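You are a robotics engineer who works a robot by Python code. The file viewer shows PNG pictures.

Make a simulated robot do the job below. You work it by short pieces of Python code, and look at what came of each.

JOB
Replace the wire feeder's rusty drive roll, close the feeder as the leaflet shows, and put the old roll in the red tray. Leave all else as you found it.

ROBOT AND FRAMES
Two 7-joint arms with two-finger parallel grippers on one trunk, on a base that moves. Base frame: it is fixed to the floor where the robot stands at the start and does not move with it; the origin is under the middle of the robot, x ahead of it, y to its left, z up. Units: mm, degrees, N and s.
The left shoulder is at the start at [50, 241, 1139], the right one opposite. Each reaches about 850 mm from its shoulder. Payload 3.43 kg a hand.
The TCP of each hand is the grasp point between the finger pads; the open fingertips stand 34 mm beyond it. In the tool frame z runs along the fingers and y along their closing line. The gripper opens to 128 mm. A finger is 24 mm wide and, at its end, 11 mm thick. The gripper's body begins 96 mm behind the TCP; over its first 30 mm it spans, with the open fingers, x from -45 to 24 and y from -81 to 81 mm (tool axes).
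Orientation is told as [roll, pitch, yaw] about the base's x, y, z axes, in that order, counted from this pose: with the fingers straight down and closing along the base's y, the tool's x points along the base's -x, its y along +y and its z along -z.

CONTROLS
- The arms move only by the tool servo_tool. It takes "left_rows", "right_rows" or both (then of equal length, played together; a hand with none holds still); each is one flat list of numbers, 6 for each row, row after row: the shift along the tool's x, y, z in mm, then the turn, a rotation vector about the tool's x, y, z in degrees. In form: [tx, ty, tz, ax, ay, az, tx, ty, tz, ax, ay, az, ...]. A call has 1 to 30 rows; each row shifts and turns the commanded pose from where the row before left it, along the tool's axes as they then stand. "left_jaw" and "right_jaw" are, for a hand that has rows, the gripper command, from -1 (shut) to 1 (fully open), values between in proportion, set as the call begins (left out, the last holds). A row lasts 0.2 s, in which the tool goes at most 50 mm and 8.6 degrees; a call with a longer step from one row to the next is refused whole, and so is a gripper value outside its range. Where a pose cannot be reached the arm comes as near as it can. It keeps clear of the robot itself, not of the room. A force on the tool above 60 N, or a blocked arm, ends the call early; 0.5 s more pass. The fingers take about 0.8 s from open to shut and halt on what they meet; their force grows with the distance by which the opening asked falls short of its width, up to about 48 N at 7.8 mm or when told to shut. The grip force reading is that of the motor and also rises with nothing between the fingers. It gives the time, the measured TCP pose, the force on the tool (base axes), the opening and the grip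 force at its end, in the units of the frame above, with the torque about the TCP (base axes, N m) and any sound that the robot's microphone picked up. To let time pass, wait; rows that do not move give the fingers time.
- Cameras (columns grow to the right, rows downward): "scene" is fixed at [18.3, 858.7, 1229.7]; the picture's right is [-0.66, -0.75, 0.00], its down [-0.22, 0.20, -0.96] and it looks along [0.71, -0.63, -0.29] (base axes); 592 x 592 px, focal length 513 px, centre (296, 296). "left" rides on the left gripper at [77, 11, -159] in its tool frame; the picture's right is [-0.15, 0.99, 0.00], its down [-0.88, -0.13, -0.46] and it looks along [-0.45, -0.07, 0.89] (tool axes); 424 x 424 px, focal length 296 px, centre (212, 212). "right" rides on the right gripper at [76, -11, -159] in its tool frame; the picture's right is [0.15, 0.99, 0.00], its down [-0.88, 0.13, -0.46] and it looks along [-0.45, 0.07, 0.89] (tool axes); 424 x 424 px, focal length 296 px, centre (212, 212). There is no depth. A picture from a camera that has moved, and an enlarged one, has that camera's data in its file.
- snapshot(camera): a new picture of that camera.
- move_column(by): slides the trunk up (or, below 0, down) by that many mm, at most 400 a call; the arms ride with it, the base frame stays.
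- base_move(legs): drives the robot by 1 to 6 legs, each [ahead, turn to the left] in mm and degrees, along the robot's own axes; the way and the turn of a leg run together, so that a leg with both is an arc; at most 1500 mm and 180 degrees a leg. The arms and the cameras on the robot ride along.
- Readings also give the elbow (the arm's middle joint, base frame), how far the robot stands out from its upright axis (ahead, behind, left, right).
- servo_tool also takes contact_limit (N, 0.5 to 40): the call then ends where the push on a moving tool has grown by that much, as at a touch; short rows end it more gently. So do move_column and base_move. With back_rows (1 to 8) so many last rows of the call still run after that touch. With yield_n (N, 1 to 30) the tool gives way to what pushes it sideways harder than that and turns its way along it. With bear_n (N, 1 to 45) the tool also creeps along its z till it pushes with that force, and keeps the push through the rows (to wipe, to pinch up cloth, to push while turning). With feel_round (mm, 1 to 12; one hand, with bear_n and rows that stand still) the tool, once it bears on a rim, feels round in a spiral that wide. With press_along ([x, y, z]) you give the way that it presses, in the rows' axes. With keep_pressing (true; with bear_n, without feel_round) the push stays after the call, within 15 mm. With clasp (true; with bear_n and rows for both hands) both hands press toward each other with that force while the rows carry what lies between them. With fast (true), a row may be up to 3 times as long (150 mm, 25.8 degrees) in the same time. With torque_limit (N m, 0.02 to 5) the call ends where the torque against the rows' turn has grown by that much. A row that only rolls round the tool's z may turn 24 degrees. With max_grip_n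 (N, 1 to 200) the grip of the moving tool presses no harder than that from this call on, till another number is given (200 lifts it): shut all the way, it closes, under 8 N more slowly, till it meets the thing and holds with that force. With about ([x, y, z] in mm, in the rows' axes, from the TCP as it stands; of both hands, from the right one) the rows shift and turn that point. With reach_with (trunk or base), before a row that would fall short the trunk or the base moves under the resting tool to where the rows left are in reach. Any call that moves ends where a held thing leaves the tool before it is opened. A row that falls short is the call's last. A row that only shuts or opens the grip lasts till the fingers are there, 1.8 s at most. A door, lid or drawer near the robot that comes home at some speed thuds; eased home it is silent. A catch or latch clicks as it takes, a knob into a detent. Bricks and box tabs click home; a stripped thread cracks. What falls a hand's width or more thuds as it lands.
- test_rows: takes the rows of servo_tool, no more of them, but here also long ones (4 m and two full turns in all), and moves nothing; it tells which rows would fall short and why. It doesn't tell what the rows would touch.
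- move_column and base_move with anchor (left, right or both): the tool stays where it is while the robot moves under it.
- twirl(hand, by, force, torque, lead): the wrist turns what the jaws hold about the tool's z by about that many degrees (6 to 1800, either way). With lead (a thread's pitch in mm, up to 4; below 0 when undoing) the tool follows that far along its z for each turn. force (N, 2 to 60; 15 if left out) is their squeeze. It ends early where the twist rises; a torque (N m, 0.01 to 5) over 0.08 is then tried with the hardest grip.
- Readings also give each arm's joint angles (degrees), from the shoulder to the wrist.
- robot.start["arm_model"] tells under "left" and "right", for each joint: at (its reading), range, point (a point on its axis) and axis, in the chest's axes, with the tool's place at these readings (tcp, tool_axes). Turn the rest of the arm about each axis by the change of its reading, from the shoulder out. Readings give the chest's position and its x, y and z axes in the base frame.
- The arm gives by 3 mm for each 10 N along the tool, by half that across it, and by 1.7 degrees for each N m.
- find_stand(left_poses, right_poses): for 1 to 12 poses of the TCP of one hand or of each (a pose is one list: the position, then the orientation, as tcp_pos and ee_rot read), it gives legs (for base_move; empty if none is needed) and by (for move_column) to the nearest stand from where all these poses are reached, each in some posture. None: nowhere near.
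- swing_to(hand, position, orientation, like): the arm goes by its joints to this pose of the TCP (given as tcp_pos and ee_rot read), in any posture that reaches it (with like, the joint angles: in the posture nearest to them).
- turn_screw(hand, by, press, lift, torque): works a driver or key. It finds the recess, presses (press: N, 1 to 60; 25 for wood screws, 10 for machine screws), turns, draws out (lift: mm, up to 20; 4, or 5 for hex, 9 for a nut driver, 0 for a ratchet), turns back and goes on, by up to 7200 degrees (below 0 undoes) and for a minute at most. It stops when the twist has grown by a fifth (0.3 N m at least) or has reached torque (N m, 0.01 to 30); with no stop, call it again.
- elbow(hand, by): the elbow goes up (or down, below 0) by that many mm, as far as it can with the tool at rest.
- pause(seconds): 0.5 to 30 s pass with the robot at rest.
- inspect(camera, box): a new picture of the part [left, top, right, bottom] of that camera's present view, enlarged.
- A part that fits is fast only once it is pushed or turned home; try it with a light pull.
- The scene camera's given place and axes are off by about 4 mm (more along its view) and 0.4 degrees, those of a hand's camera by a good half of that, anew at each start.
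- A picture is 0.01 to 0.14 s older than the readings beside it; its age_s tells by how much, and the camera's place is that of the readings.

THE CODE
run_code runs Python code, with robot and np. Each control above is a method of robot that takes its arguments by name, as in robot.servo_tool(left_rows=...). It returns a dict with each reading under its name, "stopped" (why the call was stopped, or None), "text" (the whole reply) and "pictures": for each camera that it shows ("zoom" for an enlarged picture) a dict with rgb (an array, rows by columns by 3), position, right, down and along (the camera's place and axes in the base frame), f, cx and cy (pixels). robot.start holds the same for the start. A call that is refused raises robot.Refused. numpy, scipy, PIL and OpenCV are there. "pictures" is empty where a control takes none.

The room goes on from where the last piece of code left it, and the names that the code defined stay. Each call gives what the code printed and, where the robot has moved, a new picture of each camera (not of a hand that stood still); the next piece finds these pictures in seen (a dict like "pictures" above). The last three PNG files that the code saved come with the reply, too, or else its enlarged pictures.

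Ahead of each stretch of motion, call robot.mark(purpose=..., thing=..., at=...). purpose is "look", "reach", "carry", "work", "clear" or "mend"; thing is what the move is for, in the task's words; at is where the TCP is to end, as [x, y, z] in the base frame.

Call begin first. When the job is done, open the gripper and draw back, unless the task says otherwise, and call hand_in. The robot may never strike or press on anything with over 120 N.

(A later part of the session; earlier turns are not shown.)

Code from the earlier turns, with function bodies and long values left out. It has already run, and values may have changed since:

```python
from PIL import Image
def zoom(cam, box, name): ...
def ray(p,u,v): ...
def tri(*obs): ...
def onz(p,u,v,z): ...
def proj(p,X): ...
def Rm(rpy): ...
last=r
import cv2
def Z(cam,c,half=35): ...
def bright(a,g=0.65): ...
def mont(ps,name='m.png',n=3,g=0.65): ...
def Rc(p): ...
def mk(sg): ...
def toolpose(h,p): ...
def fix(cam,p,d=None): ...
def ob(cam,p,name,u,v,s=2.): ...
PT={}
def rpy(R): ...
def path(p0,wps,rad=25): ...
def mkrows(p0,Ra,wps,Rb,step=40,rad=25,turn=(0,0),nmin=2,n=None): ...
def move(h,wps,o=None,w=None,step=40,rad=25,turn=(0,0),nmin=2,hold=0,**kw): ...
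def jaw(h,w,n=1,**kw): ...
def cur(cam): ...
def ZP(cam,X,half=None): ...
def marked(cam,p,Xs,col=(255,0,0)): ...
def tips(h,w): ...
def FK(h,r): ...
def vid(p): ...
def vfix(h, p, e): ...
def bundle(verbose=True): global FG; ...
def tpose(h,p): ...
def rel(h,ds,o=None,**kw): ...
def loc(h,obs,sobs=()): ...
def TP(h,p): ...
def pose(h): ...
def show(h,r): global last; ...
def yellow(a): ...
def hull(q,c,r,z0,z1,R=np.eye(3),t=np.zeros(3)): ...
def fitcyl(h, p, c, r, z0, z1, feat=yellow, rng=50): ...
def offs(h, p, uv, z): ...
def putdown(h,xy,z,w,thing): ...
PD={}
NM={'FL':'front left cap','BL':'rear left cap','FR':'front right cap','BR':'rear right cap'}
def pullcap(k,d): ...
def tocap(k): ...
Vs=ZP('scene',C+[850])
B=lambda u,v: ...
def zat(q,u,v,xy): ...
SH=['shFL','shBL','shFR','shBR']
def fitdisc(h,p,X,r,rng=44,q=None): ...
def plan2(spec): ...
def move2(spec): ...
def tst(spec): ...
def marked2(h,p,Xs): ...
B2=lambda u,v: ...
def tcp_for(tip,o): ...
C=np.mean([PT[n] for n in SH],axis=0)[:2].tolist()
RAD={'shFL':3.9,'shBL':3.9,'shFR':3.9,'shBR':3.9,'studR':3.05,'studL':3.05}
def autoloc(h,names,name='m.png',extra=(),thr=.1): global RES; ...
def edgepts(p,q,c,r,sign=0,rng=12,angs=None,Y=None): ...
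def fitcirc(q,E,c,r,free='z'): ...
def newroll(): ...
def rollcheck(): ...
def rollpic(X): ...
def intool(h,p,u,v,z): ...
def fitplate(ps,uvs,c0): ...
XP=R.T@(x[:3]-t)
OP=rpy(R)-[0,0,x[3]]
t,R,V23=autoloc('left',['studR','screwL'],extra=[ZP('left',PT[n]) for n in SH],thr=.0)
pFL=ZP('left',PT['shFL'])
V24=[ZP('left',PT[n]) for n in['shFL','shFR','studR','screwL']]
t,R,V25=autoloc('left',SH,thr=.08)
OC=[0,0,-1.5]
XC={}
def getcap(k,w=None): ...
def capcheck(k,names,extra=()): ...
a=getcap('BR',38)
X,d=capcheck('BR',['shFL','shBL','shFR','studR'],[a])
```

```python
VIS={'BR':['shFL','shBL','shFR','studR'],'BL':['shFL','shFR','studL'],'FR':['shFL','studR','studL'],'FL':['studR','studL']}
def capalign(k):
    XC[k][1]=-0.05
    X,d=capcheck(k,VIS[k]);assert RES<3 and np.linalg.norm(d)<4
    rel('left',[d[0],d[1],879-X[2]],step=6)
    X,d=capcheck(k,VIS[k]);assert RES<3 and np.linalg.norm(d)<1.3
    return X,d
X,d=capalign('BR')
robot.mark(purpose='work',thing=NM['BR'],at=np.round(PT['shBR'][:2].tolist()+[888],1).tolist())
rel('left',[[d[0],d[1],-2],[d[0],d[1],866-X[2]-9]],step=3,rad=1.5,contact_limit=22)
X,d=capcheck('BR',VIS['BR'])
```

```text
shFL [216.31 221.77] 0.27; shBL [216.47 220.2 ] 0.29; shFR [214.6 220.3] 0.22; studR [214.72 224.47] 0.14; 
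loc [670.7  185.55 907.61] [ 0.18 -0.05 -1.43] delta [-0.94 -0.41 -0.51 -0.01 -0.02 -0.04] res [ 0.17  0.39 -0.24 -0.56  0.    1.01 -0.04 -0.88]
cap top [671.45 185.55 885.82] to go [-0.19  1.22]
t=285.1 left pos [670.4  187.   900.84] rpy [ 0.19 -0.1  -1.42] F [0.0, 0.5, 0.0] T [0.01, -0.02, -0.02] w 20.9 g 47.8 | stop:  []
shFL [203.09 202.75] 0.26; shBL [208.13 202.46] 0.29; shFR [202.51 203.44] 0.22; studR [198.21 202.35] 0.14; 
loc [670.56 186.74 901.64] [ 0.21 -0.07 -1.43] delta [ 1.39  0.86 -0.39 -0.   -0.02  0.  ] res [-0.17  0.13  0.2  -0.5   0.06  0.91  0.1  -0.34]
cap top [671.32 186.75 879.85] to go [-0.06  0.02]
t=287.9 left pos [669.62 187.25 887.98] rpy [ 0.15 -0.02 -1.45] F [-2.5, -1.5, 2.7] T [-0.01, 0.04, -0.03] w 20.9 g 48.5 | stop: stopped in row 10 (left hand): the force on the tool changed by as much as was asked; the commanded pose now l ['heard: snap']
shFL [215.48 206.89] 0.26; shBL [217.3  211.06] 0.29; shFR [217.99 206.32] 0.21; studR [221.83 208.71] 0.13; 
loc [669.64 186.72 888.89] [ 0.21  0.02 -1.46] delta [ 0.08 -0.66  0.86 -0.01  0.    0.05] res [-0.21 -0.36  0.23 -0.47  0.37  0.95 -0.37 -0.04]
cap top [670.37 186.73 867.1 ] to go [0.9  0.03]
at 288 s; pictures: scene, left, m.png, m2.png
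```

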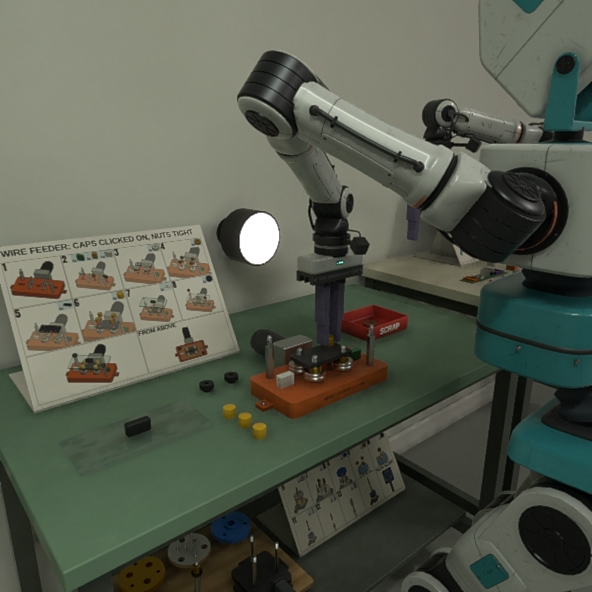

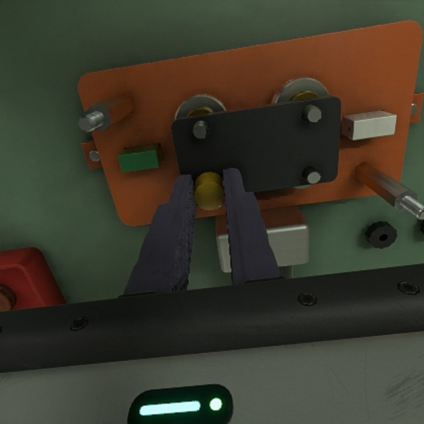

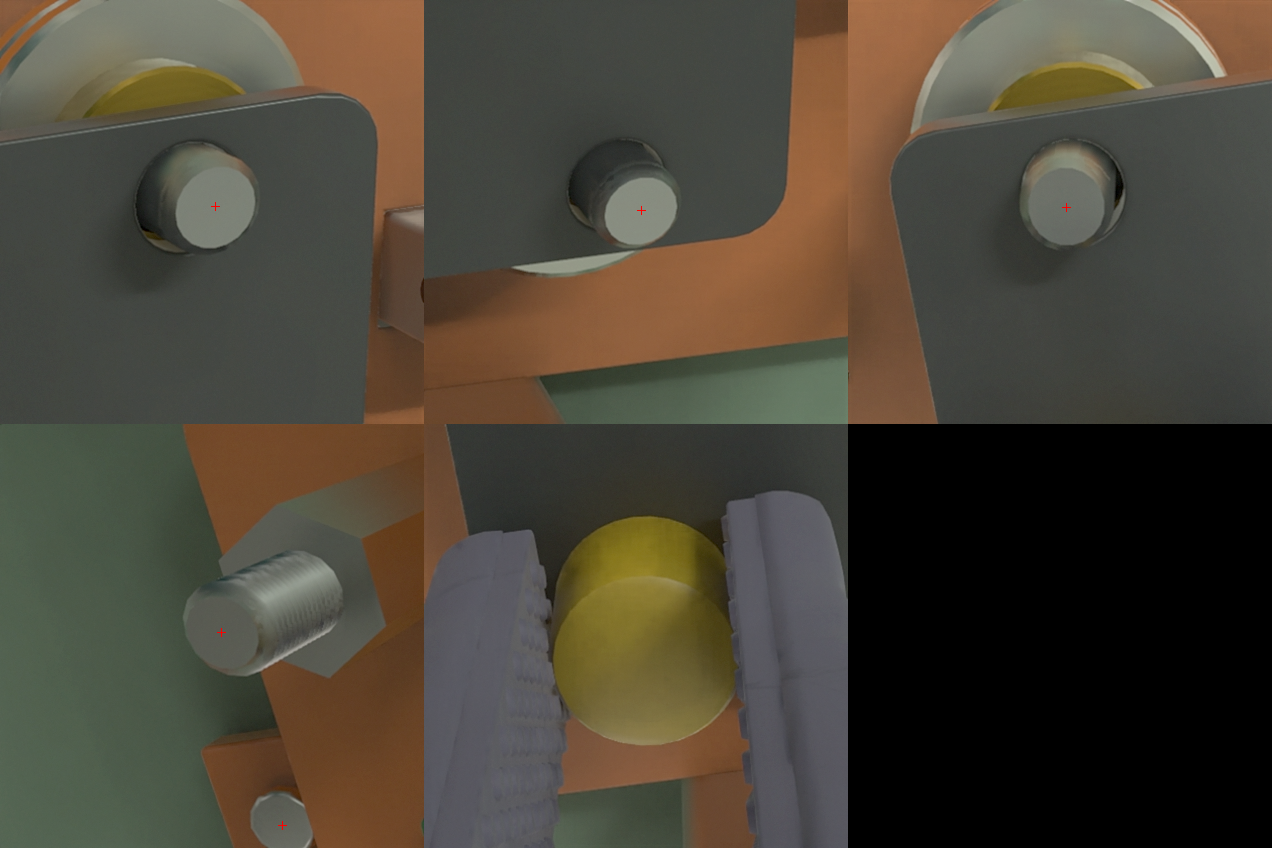

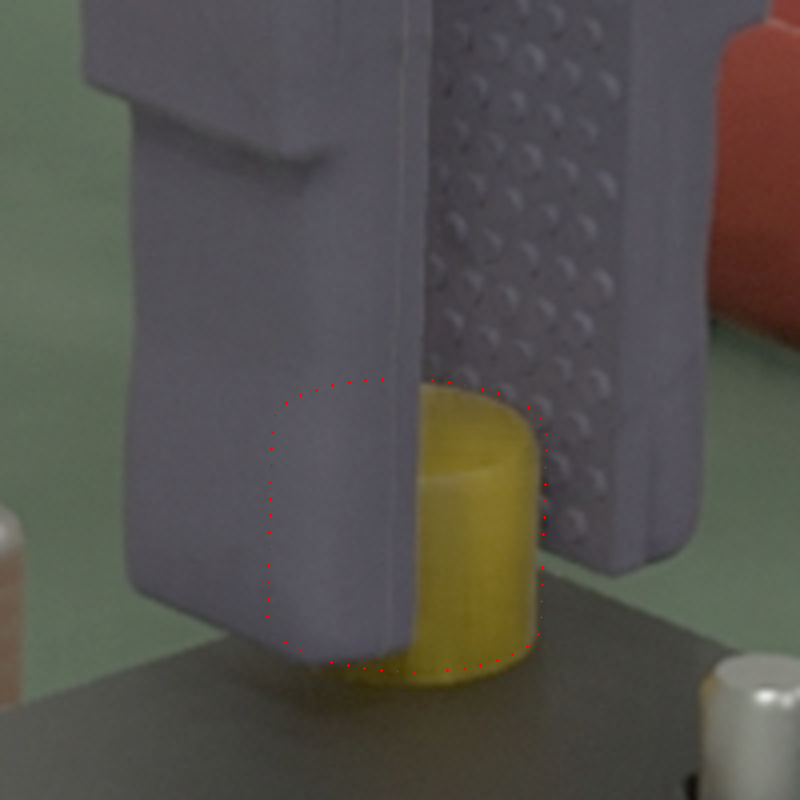

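```python
f0=last['left_ft_force'][2]
rel('left',[0,0,0.3*(max(f0,0)+3.5)],nmin=2,hold=2,contact_limit=8)
X2,d=capcheck('BR',VIS['BR']);print(X2-X)
```

```text
t=288.8 left pos [669.84 187.09 888.17] rpy [ 0.4   0.11 -1.28] F [-2.78, -2.07, -1.86] T [0.07, 0.03, 0.04] w 20.9 g 48.0 | stop:  []
shFL [208.42 213.19] 0.26; shBL [210.24 217.58] 0.29; shFR [212.4 212.1] 0.2; studR [210.02 218.29] 0.14; 
loc [669.75 186.7  888.85] [ 0.39  0.17 -1.33] delta [-0.29  0.24 -0.03  0.   -0.02 -0.03] res [-0.02  0.16  0.05 -0.3   0.07  0.81 -0.05 -0.6 ]
cap top [670.42 186.78 867.06] to go [ 0.84 -0.01]
[ 0.06  0.05 -0.05]
at 289 s; pictures: scene, m.png, m2.png
```

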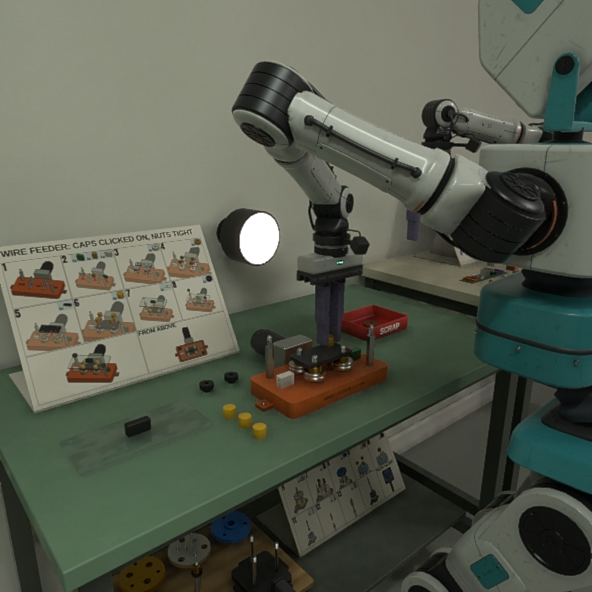

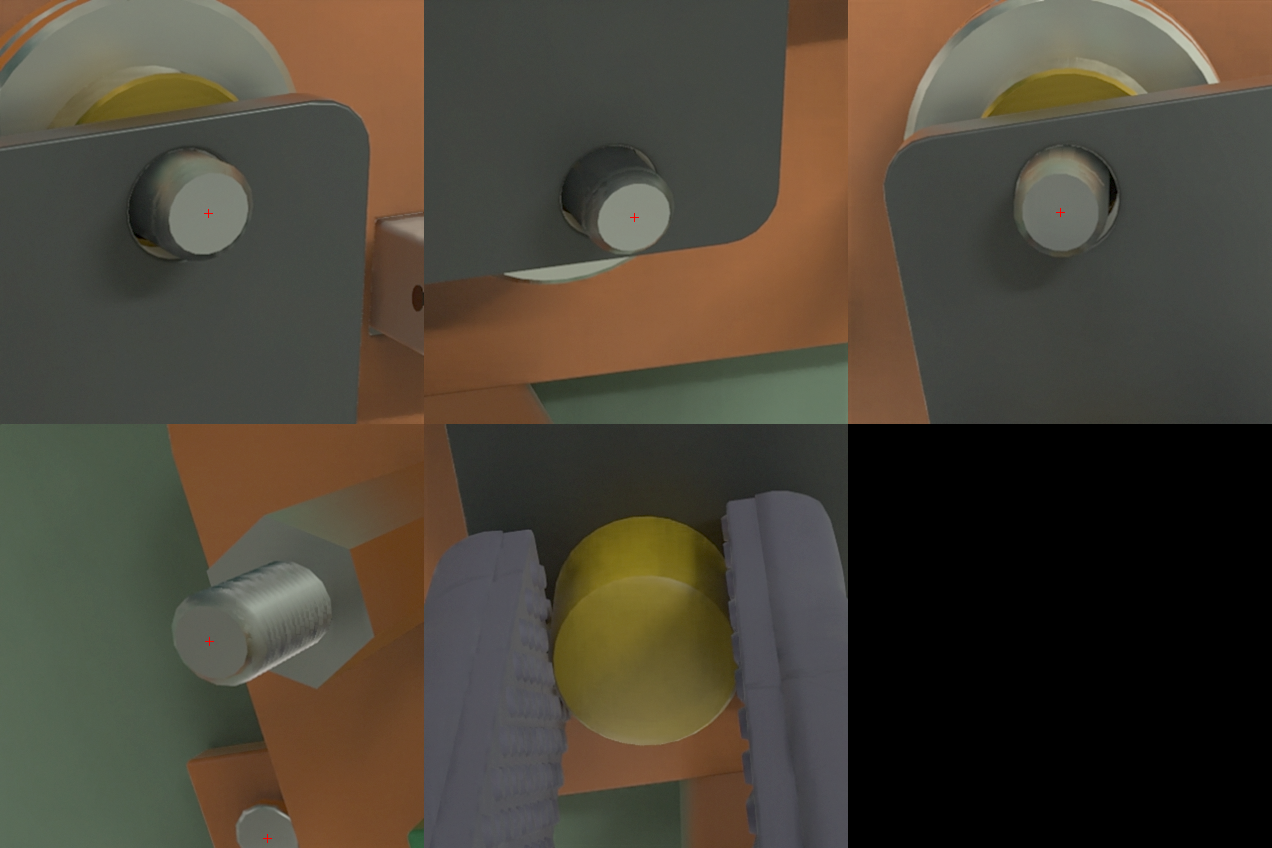

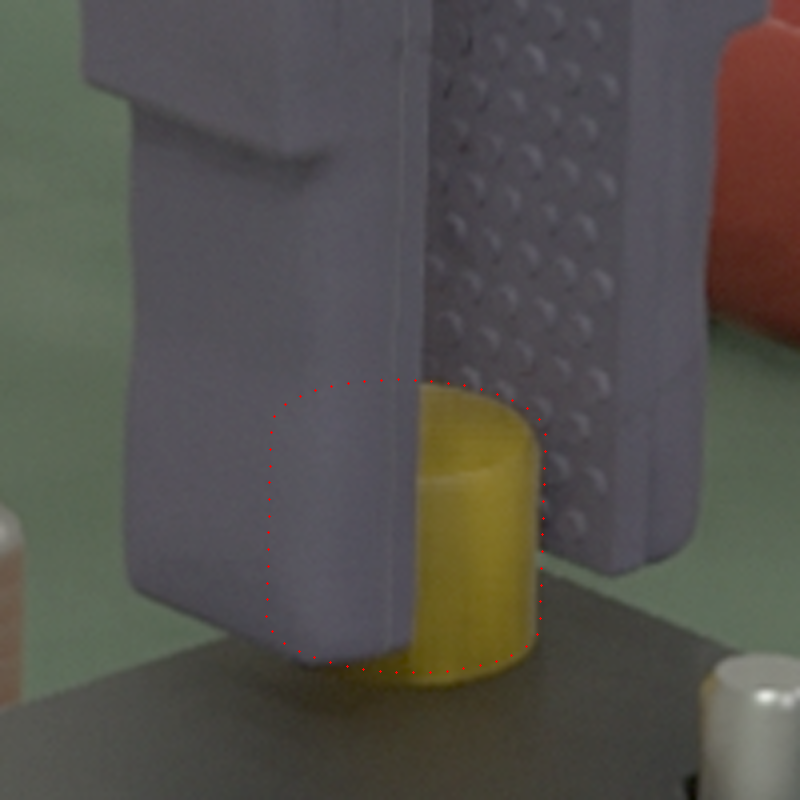

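```python
VIS['FR']=['shFL','shBL','studR','studL']
def letgo(k):
    robot.mark(purpose='clear',thing=NM[k],at=np.round(PT['sh'+k][:2].tolist()+[888],1).tolist());jaw('left',38)
def presscap(k):
    X,d=capalign(k)
    robot.mark(purpose='work',thing=NM[k],at=np.round(PT['sh'+k][:2].tolist()+[888],1).tolist())
    rel('left',[[d[0],d[1],-2],[d[0],d[1],866-X[2]-9]],step=3,rad=1.5,contact_limit=22)
    snap='snap' in last['text']
    X,d=capcheck(k,VIS[k]);assert snap,'no snap'
    f0=last['left_ft_force'][2]
    rel('left',[0,0,0.3*(max(f0,0)+4.5)],nmin=2,hold=2,contact_limit=max(f0,0)+6)
    X2,d=capcheck(k,VIS[k]);print('rise',X2-X)
letgo('BR')
a=getcap('FR')
presscap('FR')
```

```text
t=289.6 left pos [671.27 187.33 889.11] rpy [ 0.09 -0.23 -1.77] F [-1.28, -1.15, -0.81] T [0.01, 0.05, 0.02] w 37.8 g 0.1 | stop:  []
t=292.7 left pos [628.21 418.73 844.04] rpy [ 0.09  0.21 -1.34] F [0.2, 0.0, -0.3] T [-0.02, 0.01, -0.01] w 37.8 g 0.1 | stop:  []
[214.15 222.11] 0.8350517121525906 [  2.21   0.23 -45.74]
t=293.5 left pos [629.97 418.6  819.36] rpy [ 0.13  0.18 -1.43] F [-0.3, -0.6, 0.4] T [0.03, -0.01, 0.01] w 37.8 g 0.1 | stop:  []
t=294.3 left pos [629.73 418.73 819.39] rpy [ 0.15  0.18 -1.42] F [-0.18, 0.04, -0.05] T [0.04, -0.01, 0.01] w 20.5 g 48.5 | stop:  []
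cap in tool [-0.32  0.26 21.39] [222.44 232.51] 0.5073196435657927
t=297.3 left pos [631.09 187.03 908.27] rpy [ 0.09  0.21 -1.43] F [-0.7, -0.7, -1.5] T [0.01, -0.01, -0.03] w 20.5 g 47.8 | stop:  []
shFL [204.94 203.81] 0.28; shBL [204.9  208.67] 0.3; studR [204.1  206.39] 0.19; studL [275.86 209.49] 0.28; 
loc [631.58 186.88 909.31] [ 0.04  0.21 -1.49] delta [ 0.77  0.95  0.1   0.01 -0.01 -0.01] res [-0.19  0.75  0.79 -0.37 -0.11 -0.17 -0.2  -0.1 ]
cap top [631.82 186.84 887.91] to go [-2.12  1.04]
t=298.1 left pos [628.8  188.85 899.37] rpy [ 0.09  0.16 -1.44] F [-0.2, -0.8, 0.6] T [0.02, 0.03, 0.01] w 20.5 g 47.9 | stop:  []
shFL [212.58 207.63] 0.28; shBL [206.22 210.92] 0.3; studR [206.87 211.08] 0.13; studL [302.39 213.98] 0.28; 
loc [628.36 188.7  899.99] [ 0.05  0.2  -1.51] delta [ 0.14  0.27 -0.02 -0.   -0.01  0.  ] res [-0.23  0.76  0.61 -0.19 -0.18 -0.2  -0.07 -0.32]
cap top [628.6  188.67 878.6 ] to go [ 1.11 -0.78]
Traceback (most recent call last):
  File "code67", line 16, in <module>
    presscap('FR')
    ~~~~~~~~^^^^^^
  File "code67", line 6, in presscap
    X,d=capalign(k)
        ~~~~~~~~^^^
  File "code65", line 7, in capalign
    X,d=capcheck(k,VIS[k]);assert RES<3 and np.linalg.norm(d)<1.3
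                                  ^^^^^^^^^^^^^^^^^^^^^^^^^^^^^^^
AssertionError
at 298 s; pictures: scene, left, m3.png, m.png, m2.png
```

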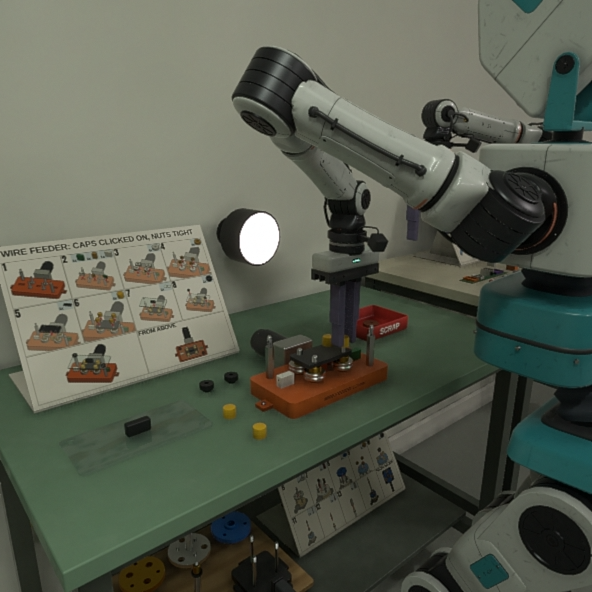

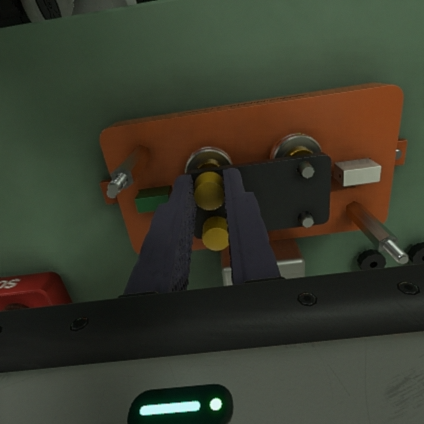

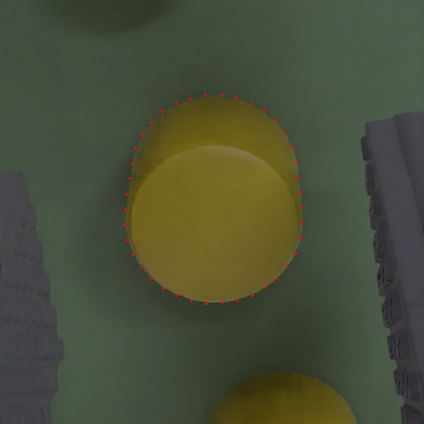

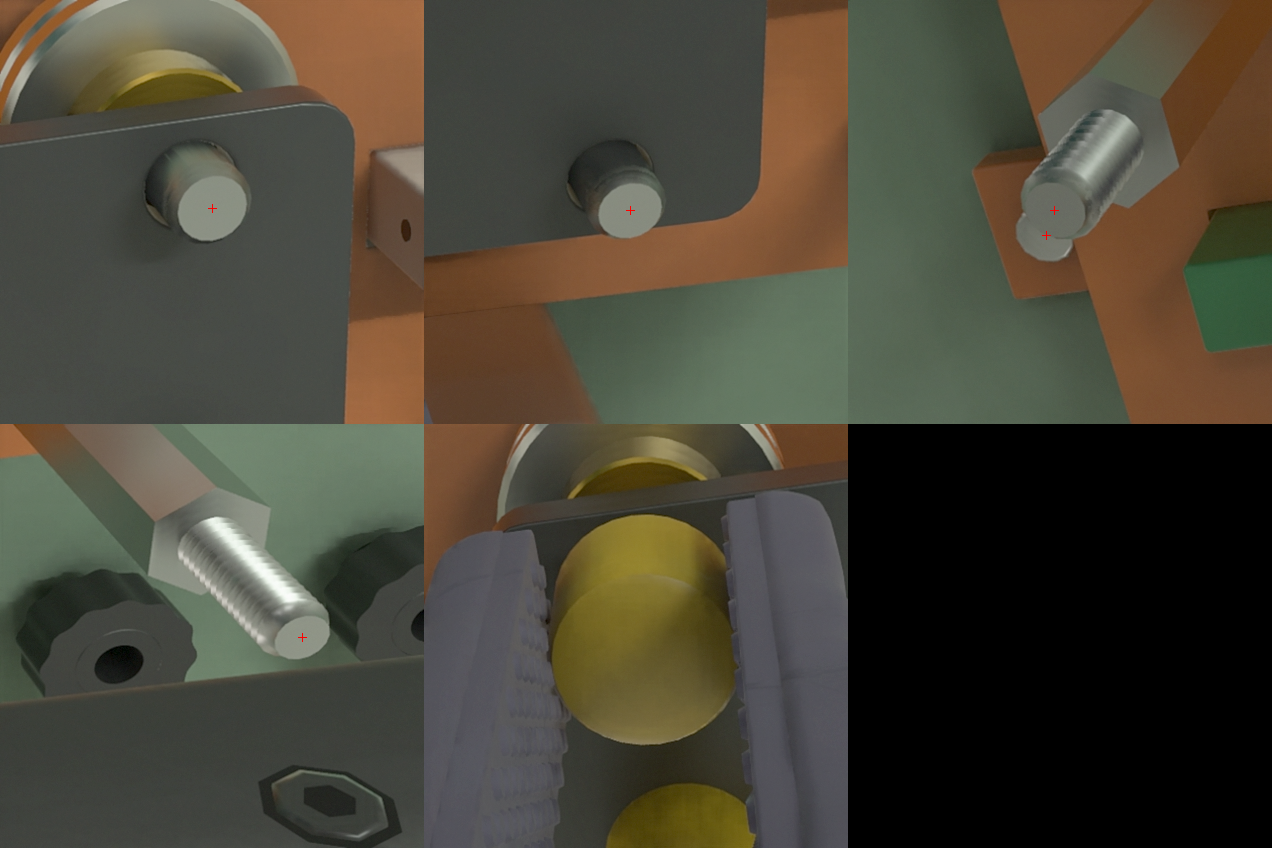

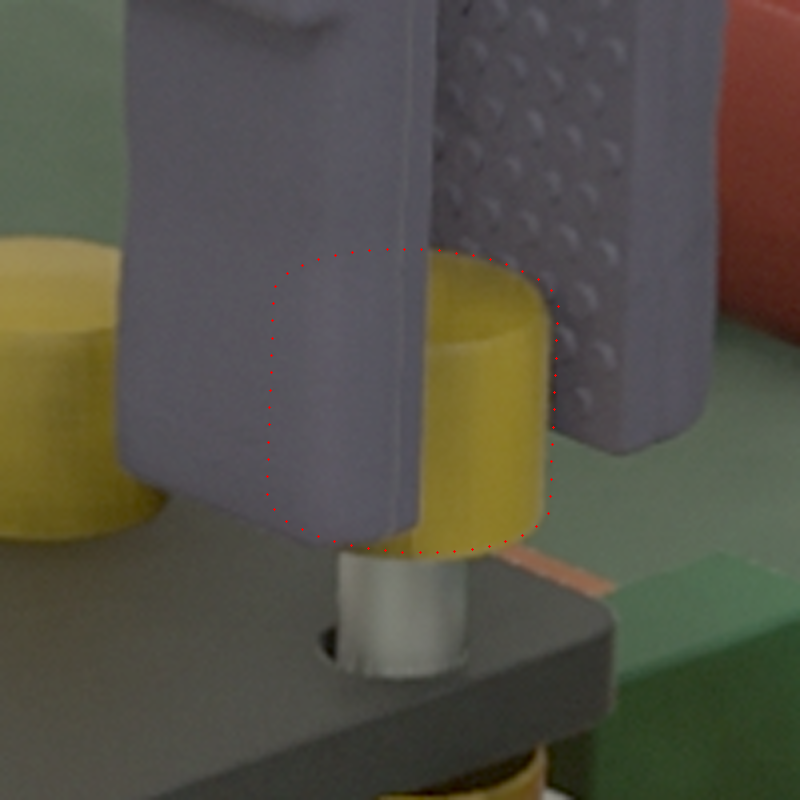

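```python
def press2(k,X,d):
    robot.mark(purpose='work',thing=NM[k],at=np.round(PT['sh'+k][:2].tolist()+[888],1).tolist())
    rel('left',[[d[0],d[1],-1.2],[d[0],d[1],866-X[2]-9]],step=3,rad=1,contact_limit=22)
    snap='snap' in last['text']
    X,d=capcheck(k,VIS[k]);assert snap,'no snap'
    f0=last['left_ft_force'][2]
    rel('left',[0,0,0.3*(max(f0,0)+4.5)],nmin=2,hold=2,contact_limit=max(f0,0)+6)
    X2,d=capcheck(k,VIS[k]);print('rise',X2-X)
    assert 'pop' not in last['text'] and (X2-X)[2]<.6
press2('FR',X:=np.array([628.6,188.67,878.6]),[0.7,-0.7])
```

```text
t=300.8 left pos [629.05 188.03 888.05] rpy [ 0.16  0.07 -1.41] F [-0.6, -0.1, 3.5] T [0.02, 0.0, -0.01] w 20.5 g 47.7 | stop: stopped in row 10 (left hand): the force on the tool changed by as much as was asked; the commanded pose now l ['heard: snap']
shFL [213.29 208.91] 0.29; shBL [209.63 211.88] 0.29; studR [206.67 213.16] 0.17; studL [323.46 255.25] 0.05; 
loc [628.59 187.88 888.14] [ 0.14  0.04 -1.42] delta [ 0.32  0.26 -0.36  0.02 -0.02 -0.06] res [-0.08  0.9   0.11 -0.14  0.03 -0.65]
cap top [628.9  187.87 866.75] to go [0.8  0.02]
t=301.8 left pos [629.06 188.36 887.94] rpy [ 0.23  0.24 -1.38] F [-1.25, 0.27, -5.3] T [0.06, -0.01, -0.02] w 20.5 g 48.1 | stop:  []
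shFL [213.28 208.58] 0.29; shBL [215.58 205.97] 0.29; studR [212.63 205.72] 0.17; studL [333.86 256.61] 0.05; 
loc [628.72 187.82 888.11] [ 0.25  0.28 -1.44] delta [ 0.52 -0.39 -0.15  0.01 -0.02 -0.03] res [-0.4   0.72  0.41 -0.19 -0.02 -0.4 ]
cap top [628.94 187.86 866.71] to go [0.76 0.03]
rise [ 0.04 -0.01 -0.04]
at 302 s; pictures: scene, left, m.png, m2.png
```

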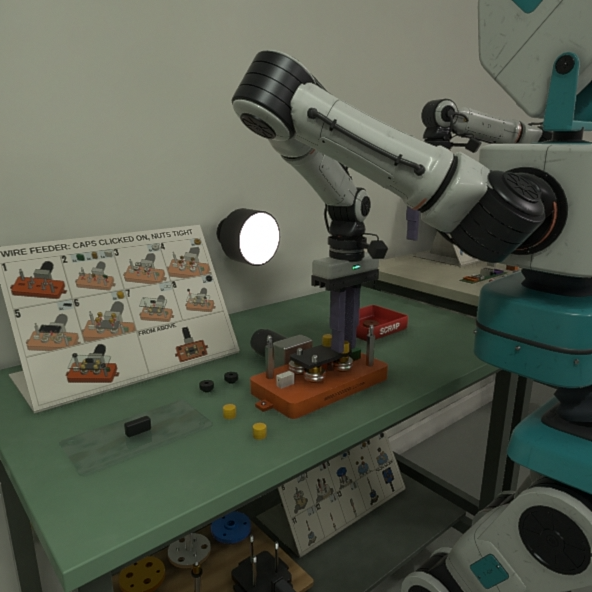

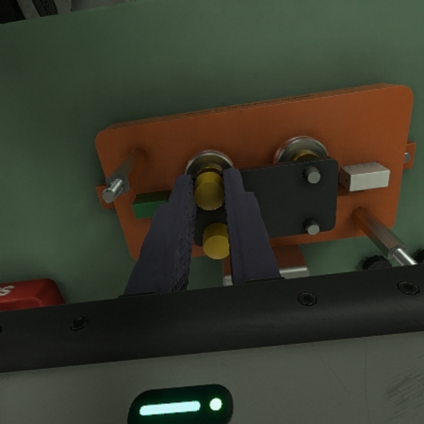

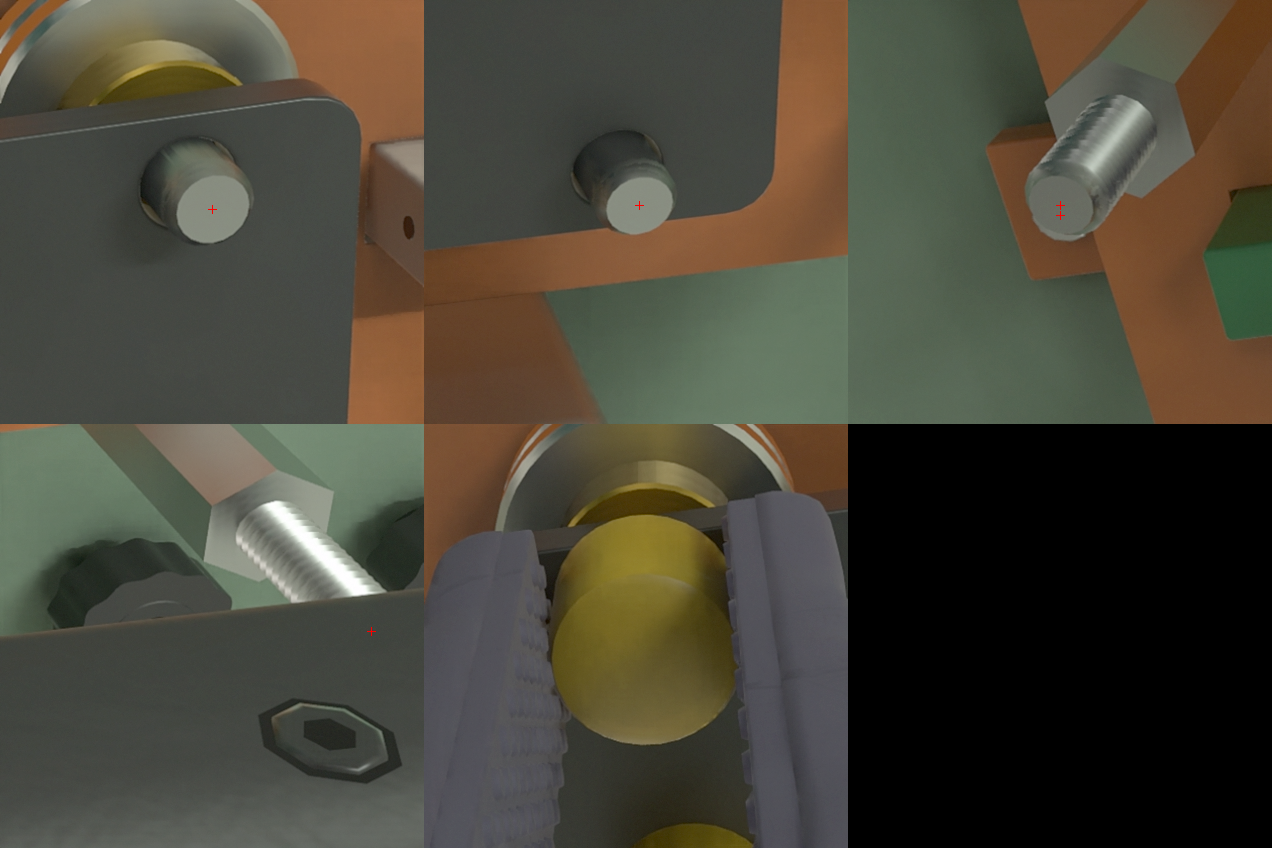

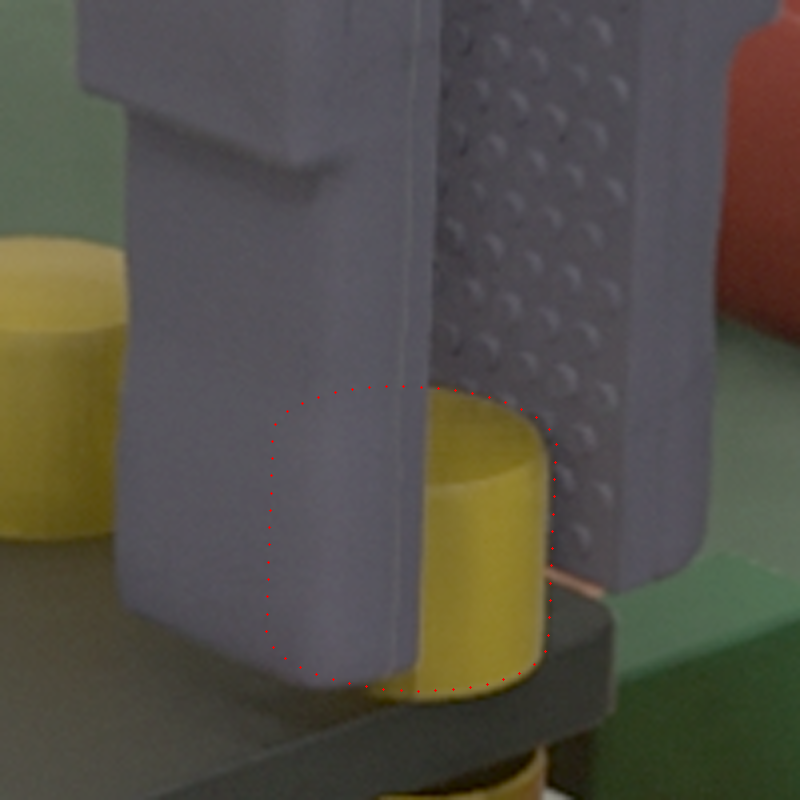

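```python
def capalign(k):
    XC[k][1]=-0.05;XC[k][0]-=0.7
    X,d=capcheck(k,VIS[k]);assert RES<3 and np.linalg.norm(d)<4.5
    rel('left',[.8*d[0],.8*d[1],879.5-X[2]],step=6)
    X,d=capcheck(k,VIS[k]);assert RES<3 and np.linalg.norm(d)<1.6
    return X,d
VIS['BL']=['shFL','studL']
letgo('FR')
a=getcap('BL')
X,d=capalign('BL')
press2('BL',X,d)
```

```text
t=303.0 left pos [629.23 188.32 887.97] rpy [ 0.19  0.22 -1.38] F [-0.66, 0.02, -0.53] T [0.03, 0.0, -0.02] w 37.7 g 0.0 | stop:  []
t=306.0 left pos [668.68 420.6  840.58] rpy [-0.01  0.04 -1.42] F [0.0, -0.4, 0.9] T [0.02, 0.03, -0.02] w 37.7 g 0.0 | stop:  []
[214.39 218.1 ] 0.7718472799935964 [  1.37   1.11 -42.28]
t=306.7 left pos [671.05 420.83 822.36] rpy [ 0.01  0.03 -1.51] F [0.0, -0.1, -0.1] T [0.02, 0.03, 0.01] w 37.7 g 0.0 | stop:  []
t=307.4 left pos [671.1  420.73 822.37] rpy [-0.03  0.01 -1.49] F [-0.27, 0.27, 0.12] T [0.02, 0.02, 0.02] w 20.8 g 47.6 | stop:  []
cap in tool [ 1.17  0.47 22.89] [222.46 214.62] 0.47091346625159325
t=310.1 left pos [672.84 260.07 910.89] rpy [ 0.   -0.01 -1.5 ] F [0.7, -0.5, 0.0] T [-0.01, 0.0, 0.03] w 20.7 g 48.3 | stop:  []
shFL [209.79 213.51] 0.17; studL [216.61 215.63] 0.27; 
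loc [672.46 259.54 910.94] [-0.03 -0.01 -1.52] delta [ 0.17 -0.05 -1.06 -0.01 -0.01  0.01] res [ 0.15  0.45 -0.15 -0.5 ]
cap top [671.99 259.49 888.06] to go [ 1.07 -0.89]
t=310.7 left pos [673.81 259.31 901.92] rpy [ 0.    0.   -1.47] F [-0.2, 0.5, -0.6] T [-0.02, 0.01, -0.03] w 20.7 g 47.6 | stop:  []
shFL [219.95 207.9 ] 0.18; studL [217.92 206.31] 0.27; 
loc [673.12 258.71 903.01] [-0.1  -0.02 -1.47] delta [ 0.37 -0.75  0.06  0.    0.   -0.01] res [ 0.08 -0.09 -0.19  0.17]
cap top [672.66 258.63 880.12] to go [ 0.4  -0.03]
t=313.3 left pos [673.71 259.07 890.55] rpy [ 0.12  0.16 -1.48] F [-3.6, 0.9, 3.6] T [0.03, 0.02, -0.02] w 20.7 g 48.3 | stop: stopped in row 10 (left hand): the force on the tool changed by as much as was asked; the commanded pose now l ['heard: snap']
shFL [216.45 219.17] 0.19; studL [218.28 218.54] 0.28; 
loc [673.02 258.58 891.26] [ 0.05  0.26 -1.51] delta [-0.56 -0.58 -0.29 -0.01  0.    0.01] res [-0.18  0.1   0.07 -0.18]
cap top [672.45 258.57 868.37] to go [0.61 0.03]
t=314.3 left pos [673.62 258.99 890.63] rpy [ 0.18  0.23 -1.44] F [-2.26, 2.92, -1.66] T [0.07, 0.01, -0.05] w 20.7 g 47.9 | stop:  []
shFL [216.45 218.92] 0.18; studL [218.71 217.97] 0.28; 
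loc [673.07 258.53 891.22] [ 0.14  0.29 -1.5 ] delta [-0.53 -0.6  -0.37 -0.01  0.    0.01] res [-0.14  0.1   0.03 -0.19]
cap top [672.48 258.55 868.33] to go [0.58 0.05]
rise [ 0.03 -0.02 -0.04]
at 314 s; pictures: scene, left, m3.png, m.png, m2.png
```

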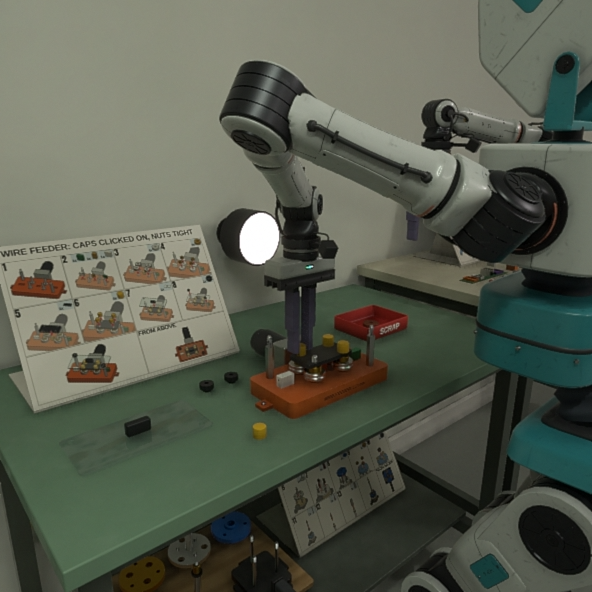

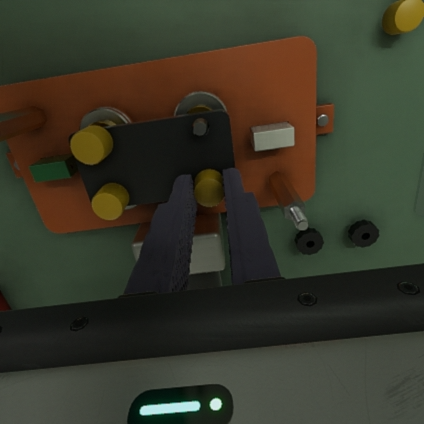

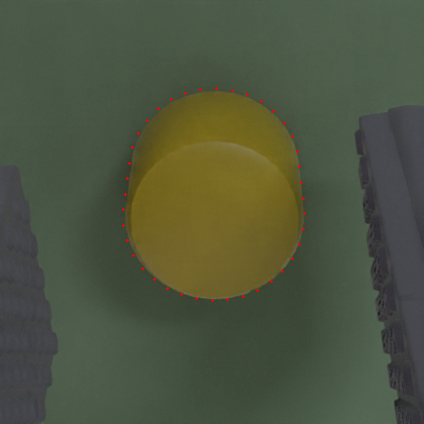

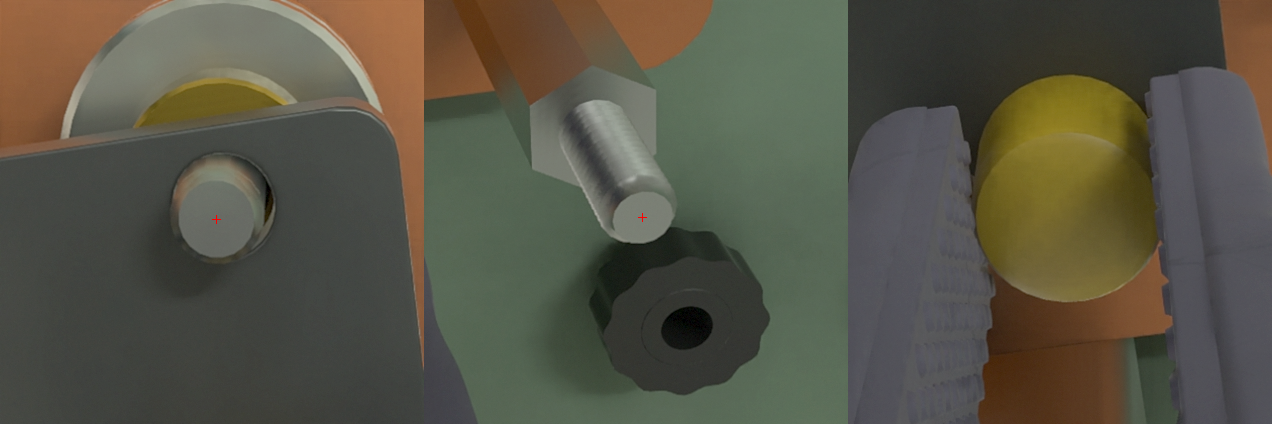

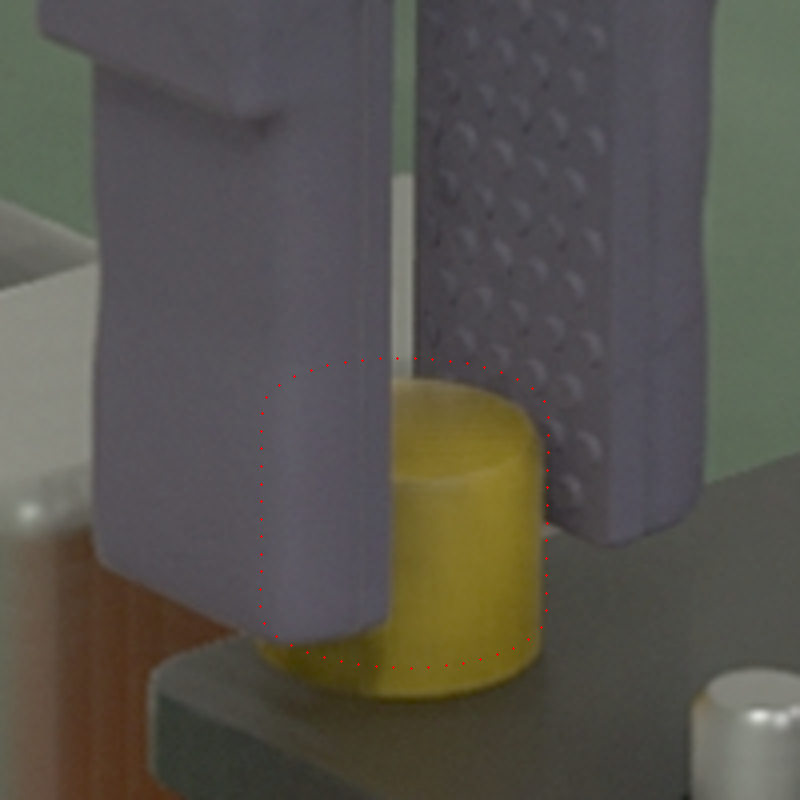

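```python
letgo('BL')
a=getcap('FL')
X,d=capalign('FL')
```

```text
t=315.1 left pos [674.88 258.24 892.28] rpy [-0.1  -0.16 -1.51] F [-0.82, 1.04, -0.58] T [0.0, 0.01, -0.01] w 37.8 g 0.0 | stop:  []
t=317.7 left pos [589.64 419.45 842.07] rpy [-0.1   0.01 -1.46] F [-0.1, -1.1, 0.1] T [0.02, -0.03, 0.0] w 37.8 g 0.1 | stop:  []
[218.12 200.89] 0.8593096272061403 [ -0.3    1.1  -43.77]
t=318.5 left pos [589.32 421.54 820.29] rpy [-0.07  0.03 -1.53] F [0.4, 0.7, -0.3] T [-0.02, 0.0, 0.0] w 37.8 g 0.0 | stop:  []
t=319.0 left pos [589.39 421.54 820.2 ] rpy [-0.07  0.01 -1.51] F [-0.18, -0.17, 0.13] T [0.01, 0.01, -0.01] w 21.0 g 48.3 | stop:  []
cap in tool [ 0.64  0.18 21.8 ] [220.46 223.21] 0.545395450205355
t=321.6 left pos [631.23 259.57 909.53] rpy [-0.03  0.03 -1.47] F [0.6, 0.6, -0.8] T [0.0, -0.02, 0.03] w 20.9 g 48.0 | stop:  []
studR [ 85.55 216.31] 0.04; studL [232.26 214.12] 0.27; 
loc [631.35 258.45 909.6 ] [ 0.01  0.08 -1.46] delta [-0.36 -1.86 -0.71 -0.01  0.01 -0.01] res [-0.36 -0.07]
cap top [631.38 258.4  887.8 ] to go [0.16 1.25]
t=322.4 left pos [633.14 260.03 900.66] rpy [-0.03  0.03 -1.51] F [-0.5, -0.1, -0.3] T [0.05, -0.05, 0.0] w 20.9 g 48.3 | stop:  []
studR [ 20.51 218.88] 0.05; studL [210.54 216.73] 0.27; 
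loc [633.59 259.79 900.41] [-0.05 -0.02 -1.57] delta [-0.64  0.01 -0.52 -0.    0.    0.  ] res [-0.02 -0.14]
cap top [633.66 259.72 878.61] to go [-2.12 -0.07]
Traceback (most recent call last):
  File "code70", line 4, in <module>
    X,d=capalign('FL')
        ~~~~~~~~^^^^^^
  File "code69", line 6, in capalign
    X,d=capcheck(k,VIS[k]);assert RES<3 and np.linalg.norm(d)<1.6
                                  ^^^^^^^^^^^^^^^^^^^^^^^^^^^^^^^
AssertionError
at 322 s; pictures: scene, left, m3.png, m.png, m2.png
```

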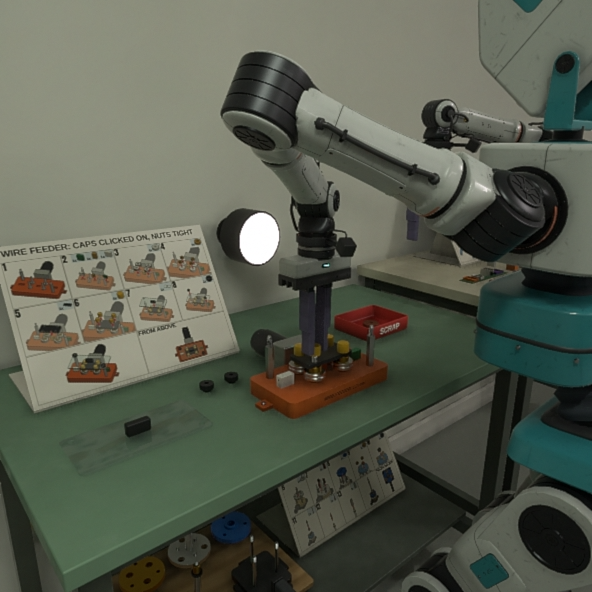

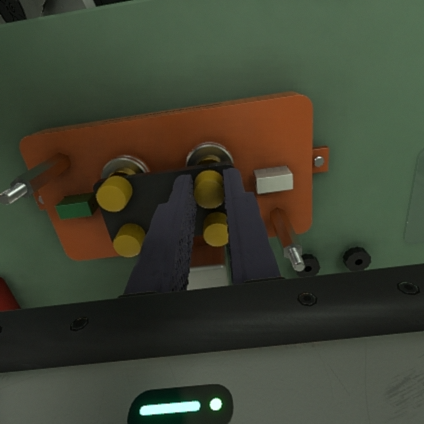

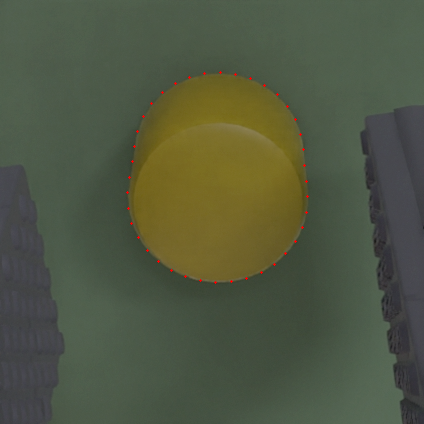

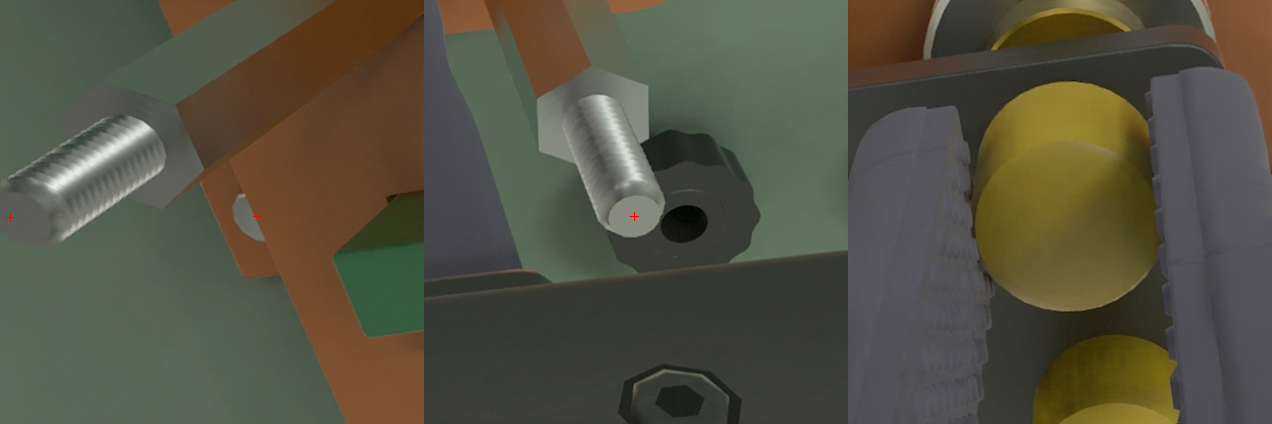

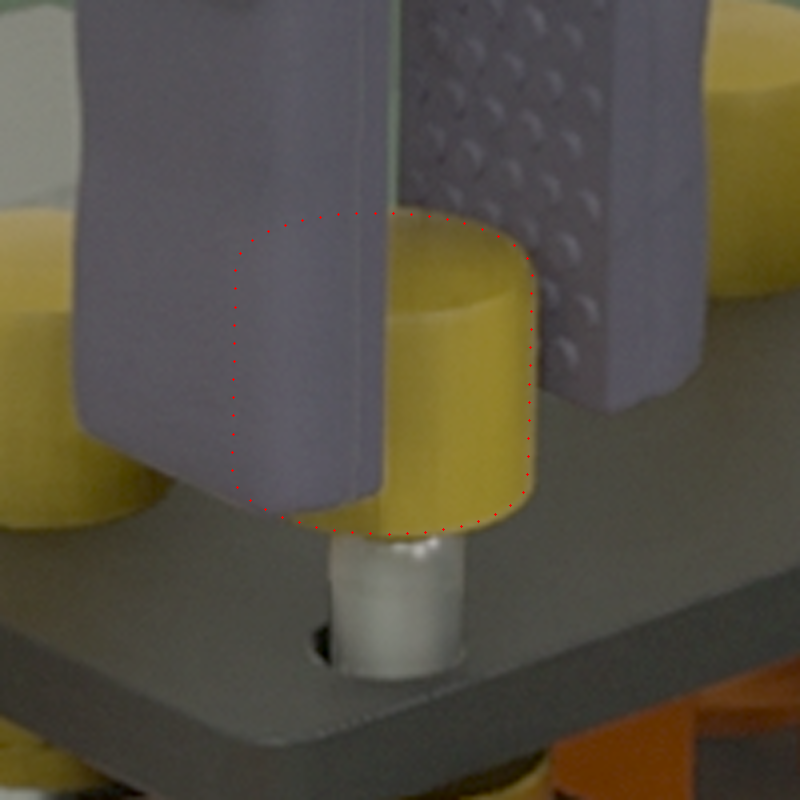

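```python
pa=ZP('left',PT['studR']);pb=ZP('left',PT['studL'])
t,R=loc('left',[(pa,'studR',20.5,217.5),(pb,'studL',210.5,216.7)]);X=t+R@XC['FL'];d=PT['shFL'][:2]-X[:2];print(X,d)
assert np.linalg.norm(d)<2
press2('FL',X,.8*d)
```

```text
loc [633.05 259.56 901.23] [-0.08 -0.   -1.53] delta [-1.18 -0.22  0.29 -0.04  0.02  0.04] res [-0.24  0.3   0.19 -0.5 ]
[633.11 259.47 879.43] [-1.57  0.18]
t=325.0 left pos [631.13 260.8  888.97] rpy [-0.04  0.04 -1.46] F [-2.6, -1.0, 2.9] T [0.02, -0.01, 0.01] w 20.9 g 48.6 | stop: stopped in row 10 (left hand): the force on the tool changed by as much as was asked; the commanded pose now l ['heard: snap']
studR [-18.69 250.8 ] 0.04; studL [247.81 255.34] 0.05; 
Traceback (most recent call last):
  File "code64", line 25, in capcheck
    t,R,ps=autoloc('left',names,extra=[Z('left',(208,192))]+list(extra));X=t+R@XC[k];d=PT['sh'+k][:2]-X[:2];print('cap top',X,'to go',d)
           ~~~~~~~^^^^^^^^^^^^^^^^^^^^^^^^^^^^^^^^^^^^^^^^^^^^^^^^^^^^^^
  File "code47", line 8, in autoloc
    print();t,R=loc(h,o)
                ~~~^^^^^
  File "code26", line 8, in loc
    s=least_squares(res,np.zeros(6));VD[vid(obs[0][0])]=s.x;t,R=tpose(h,obs[0][0]);print('loc',t,rpy(R),'delta',s.x,'res',s.fun[:-6]*1.5);return t,R
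  File "code26", line 5, in res
    t,R=toolpose(h,vfix(h,obs[0][0],e))
                          ~~~^^^
IndexError: list index out of range
at 325 s; pictures: scene, left, 1233_zoom.png, 1235_zoom.png, 1237_zoom.png
```

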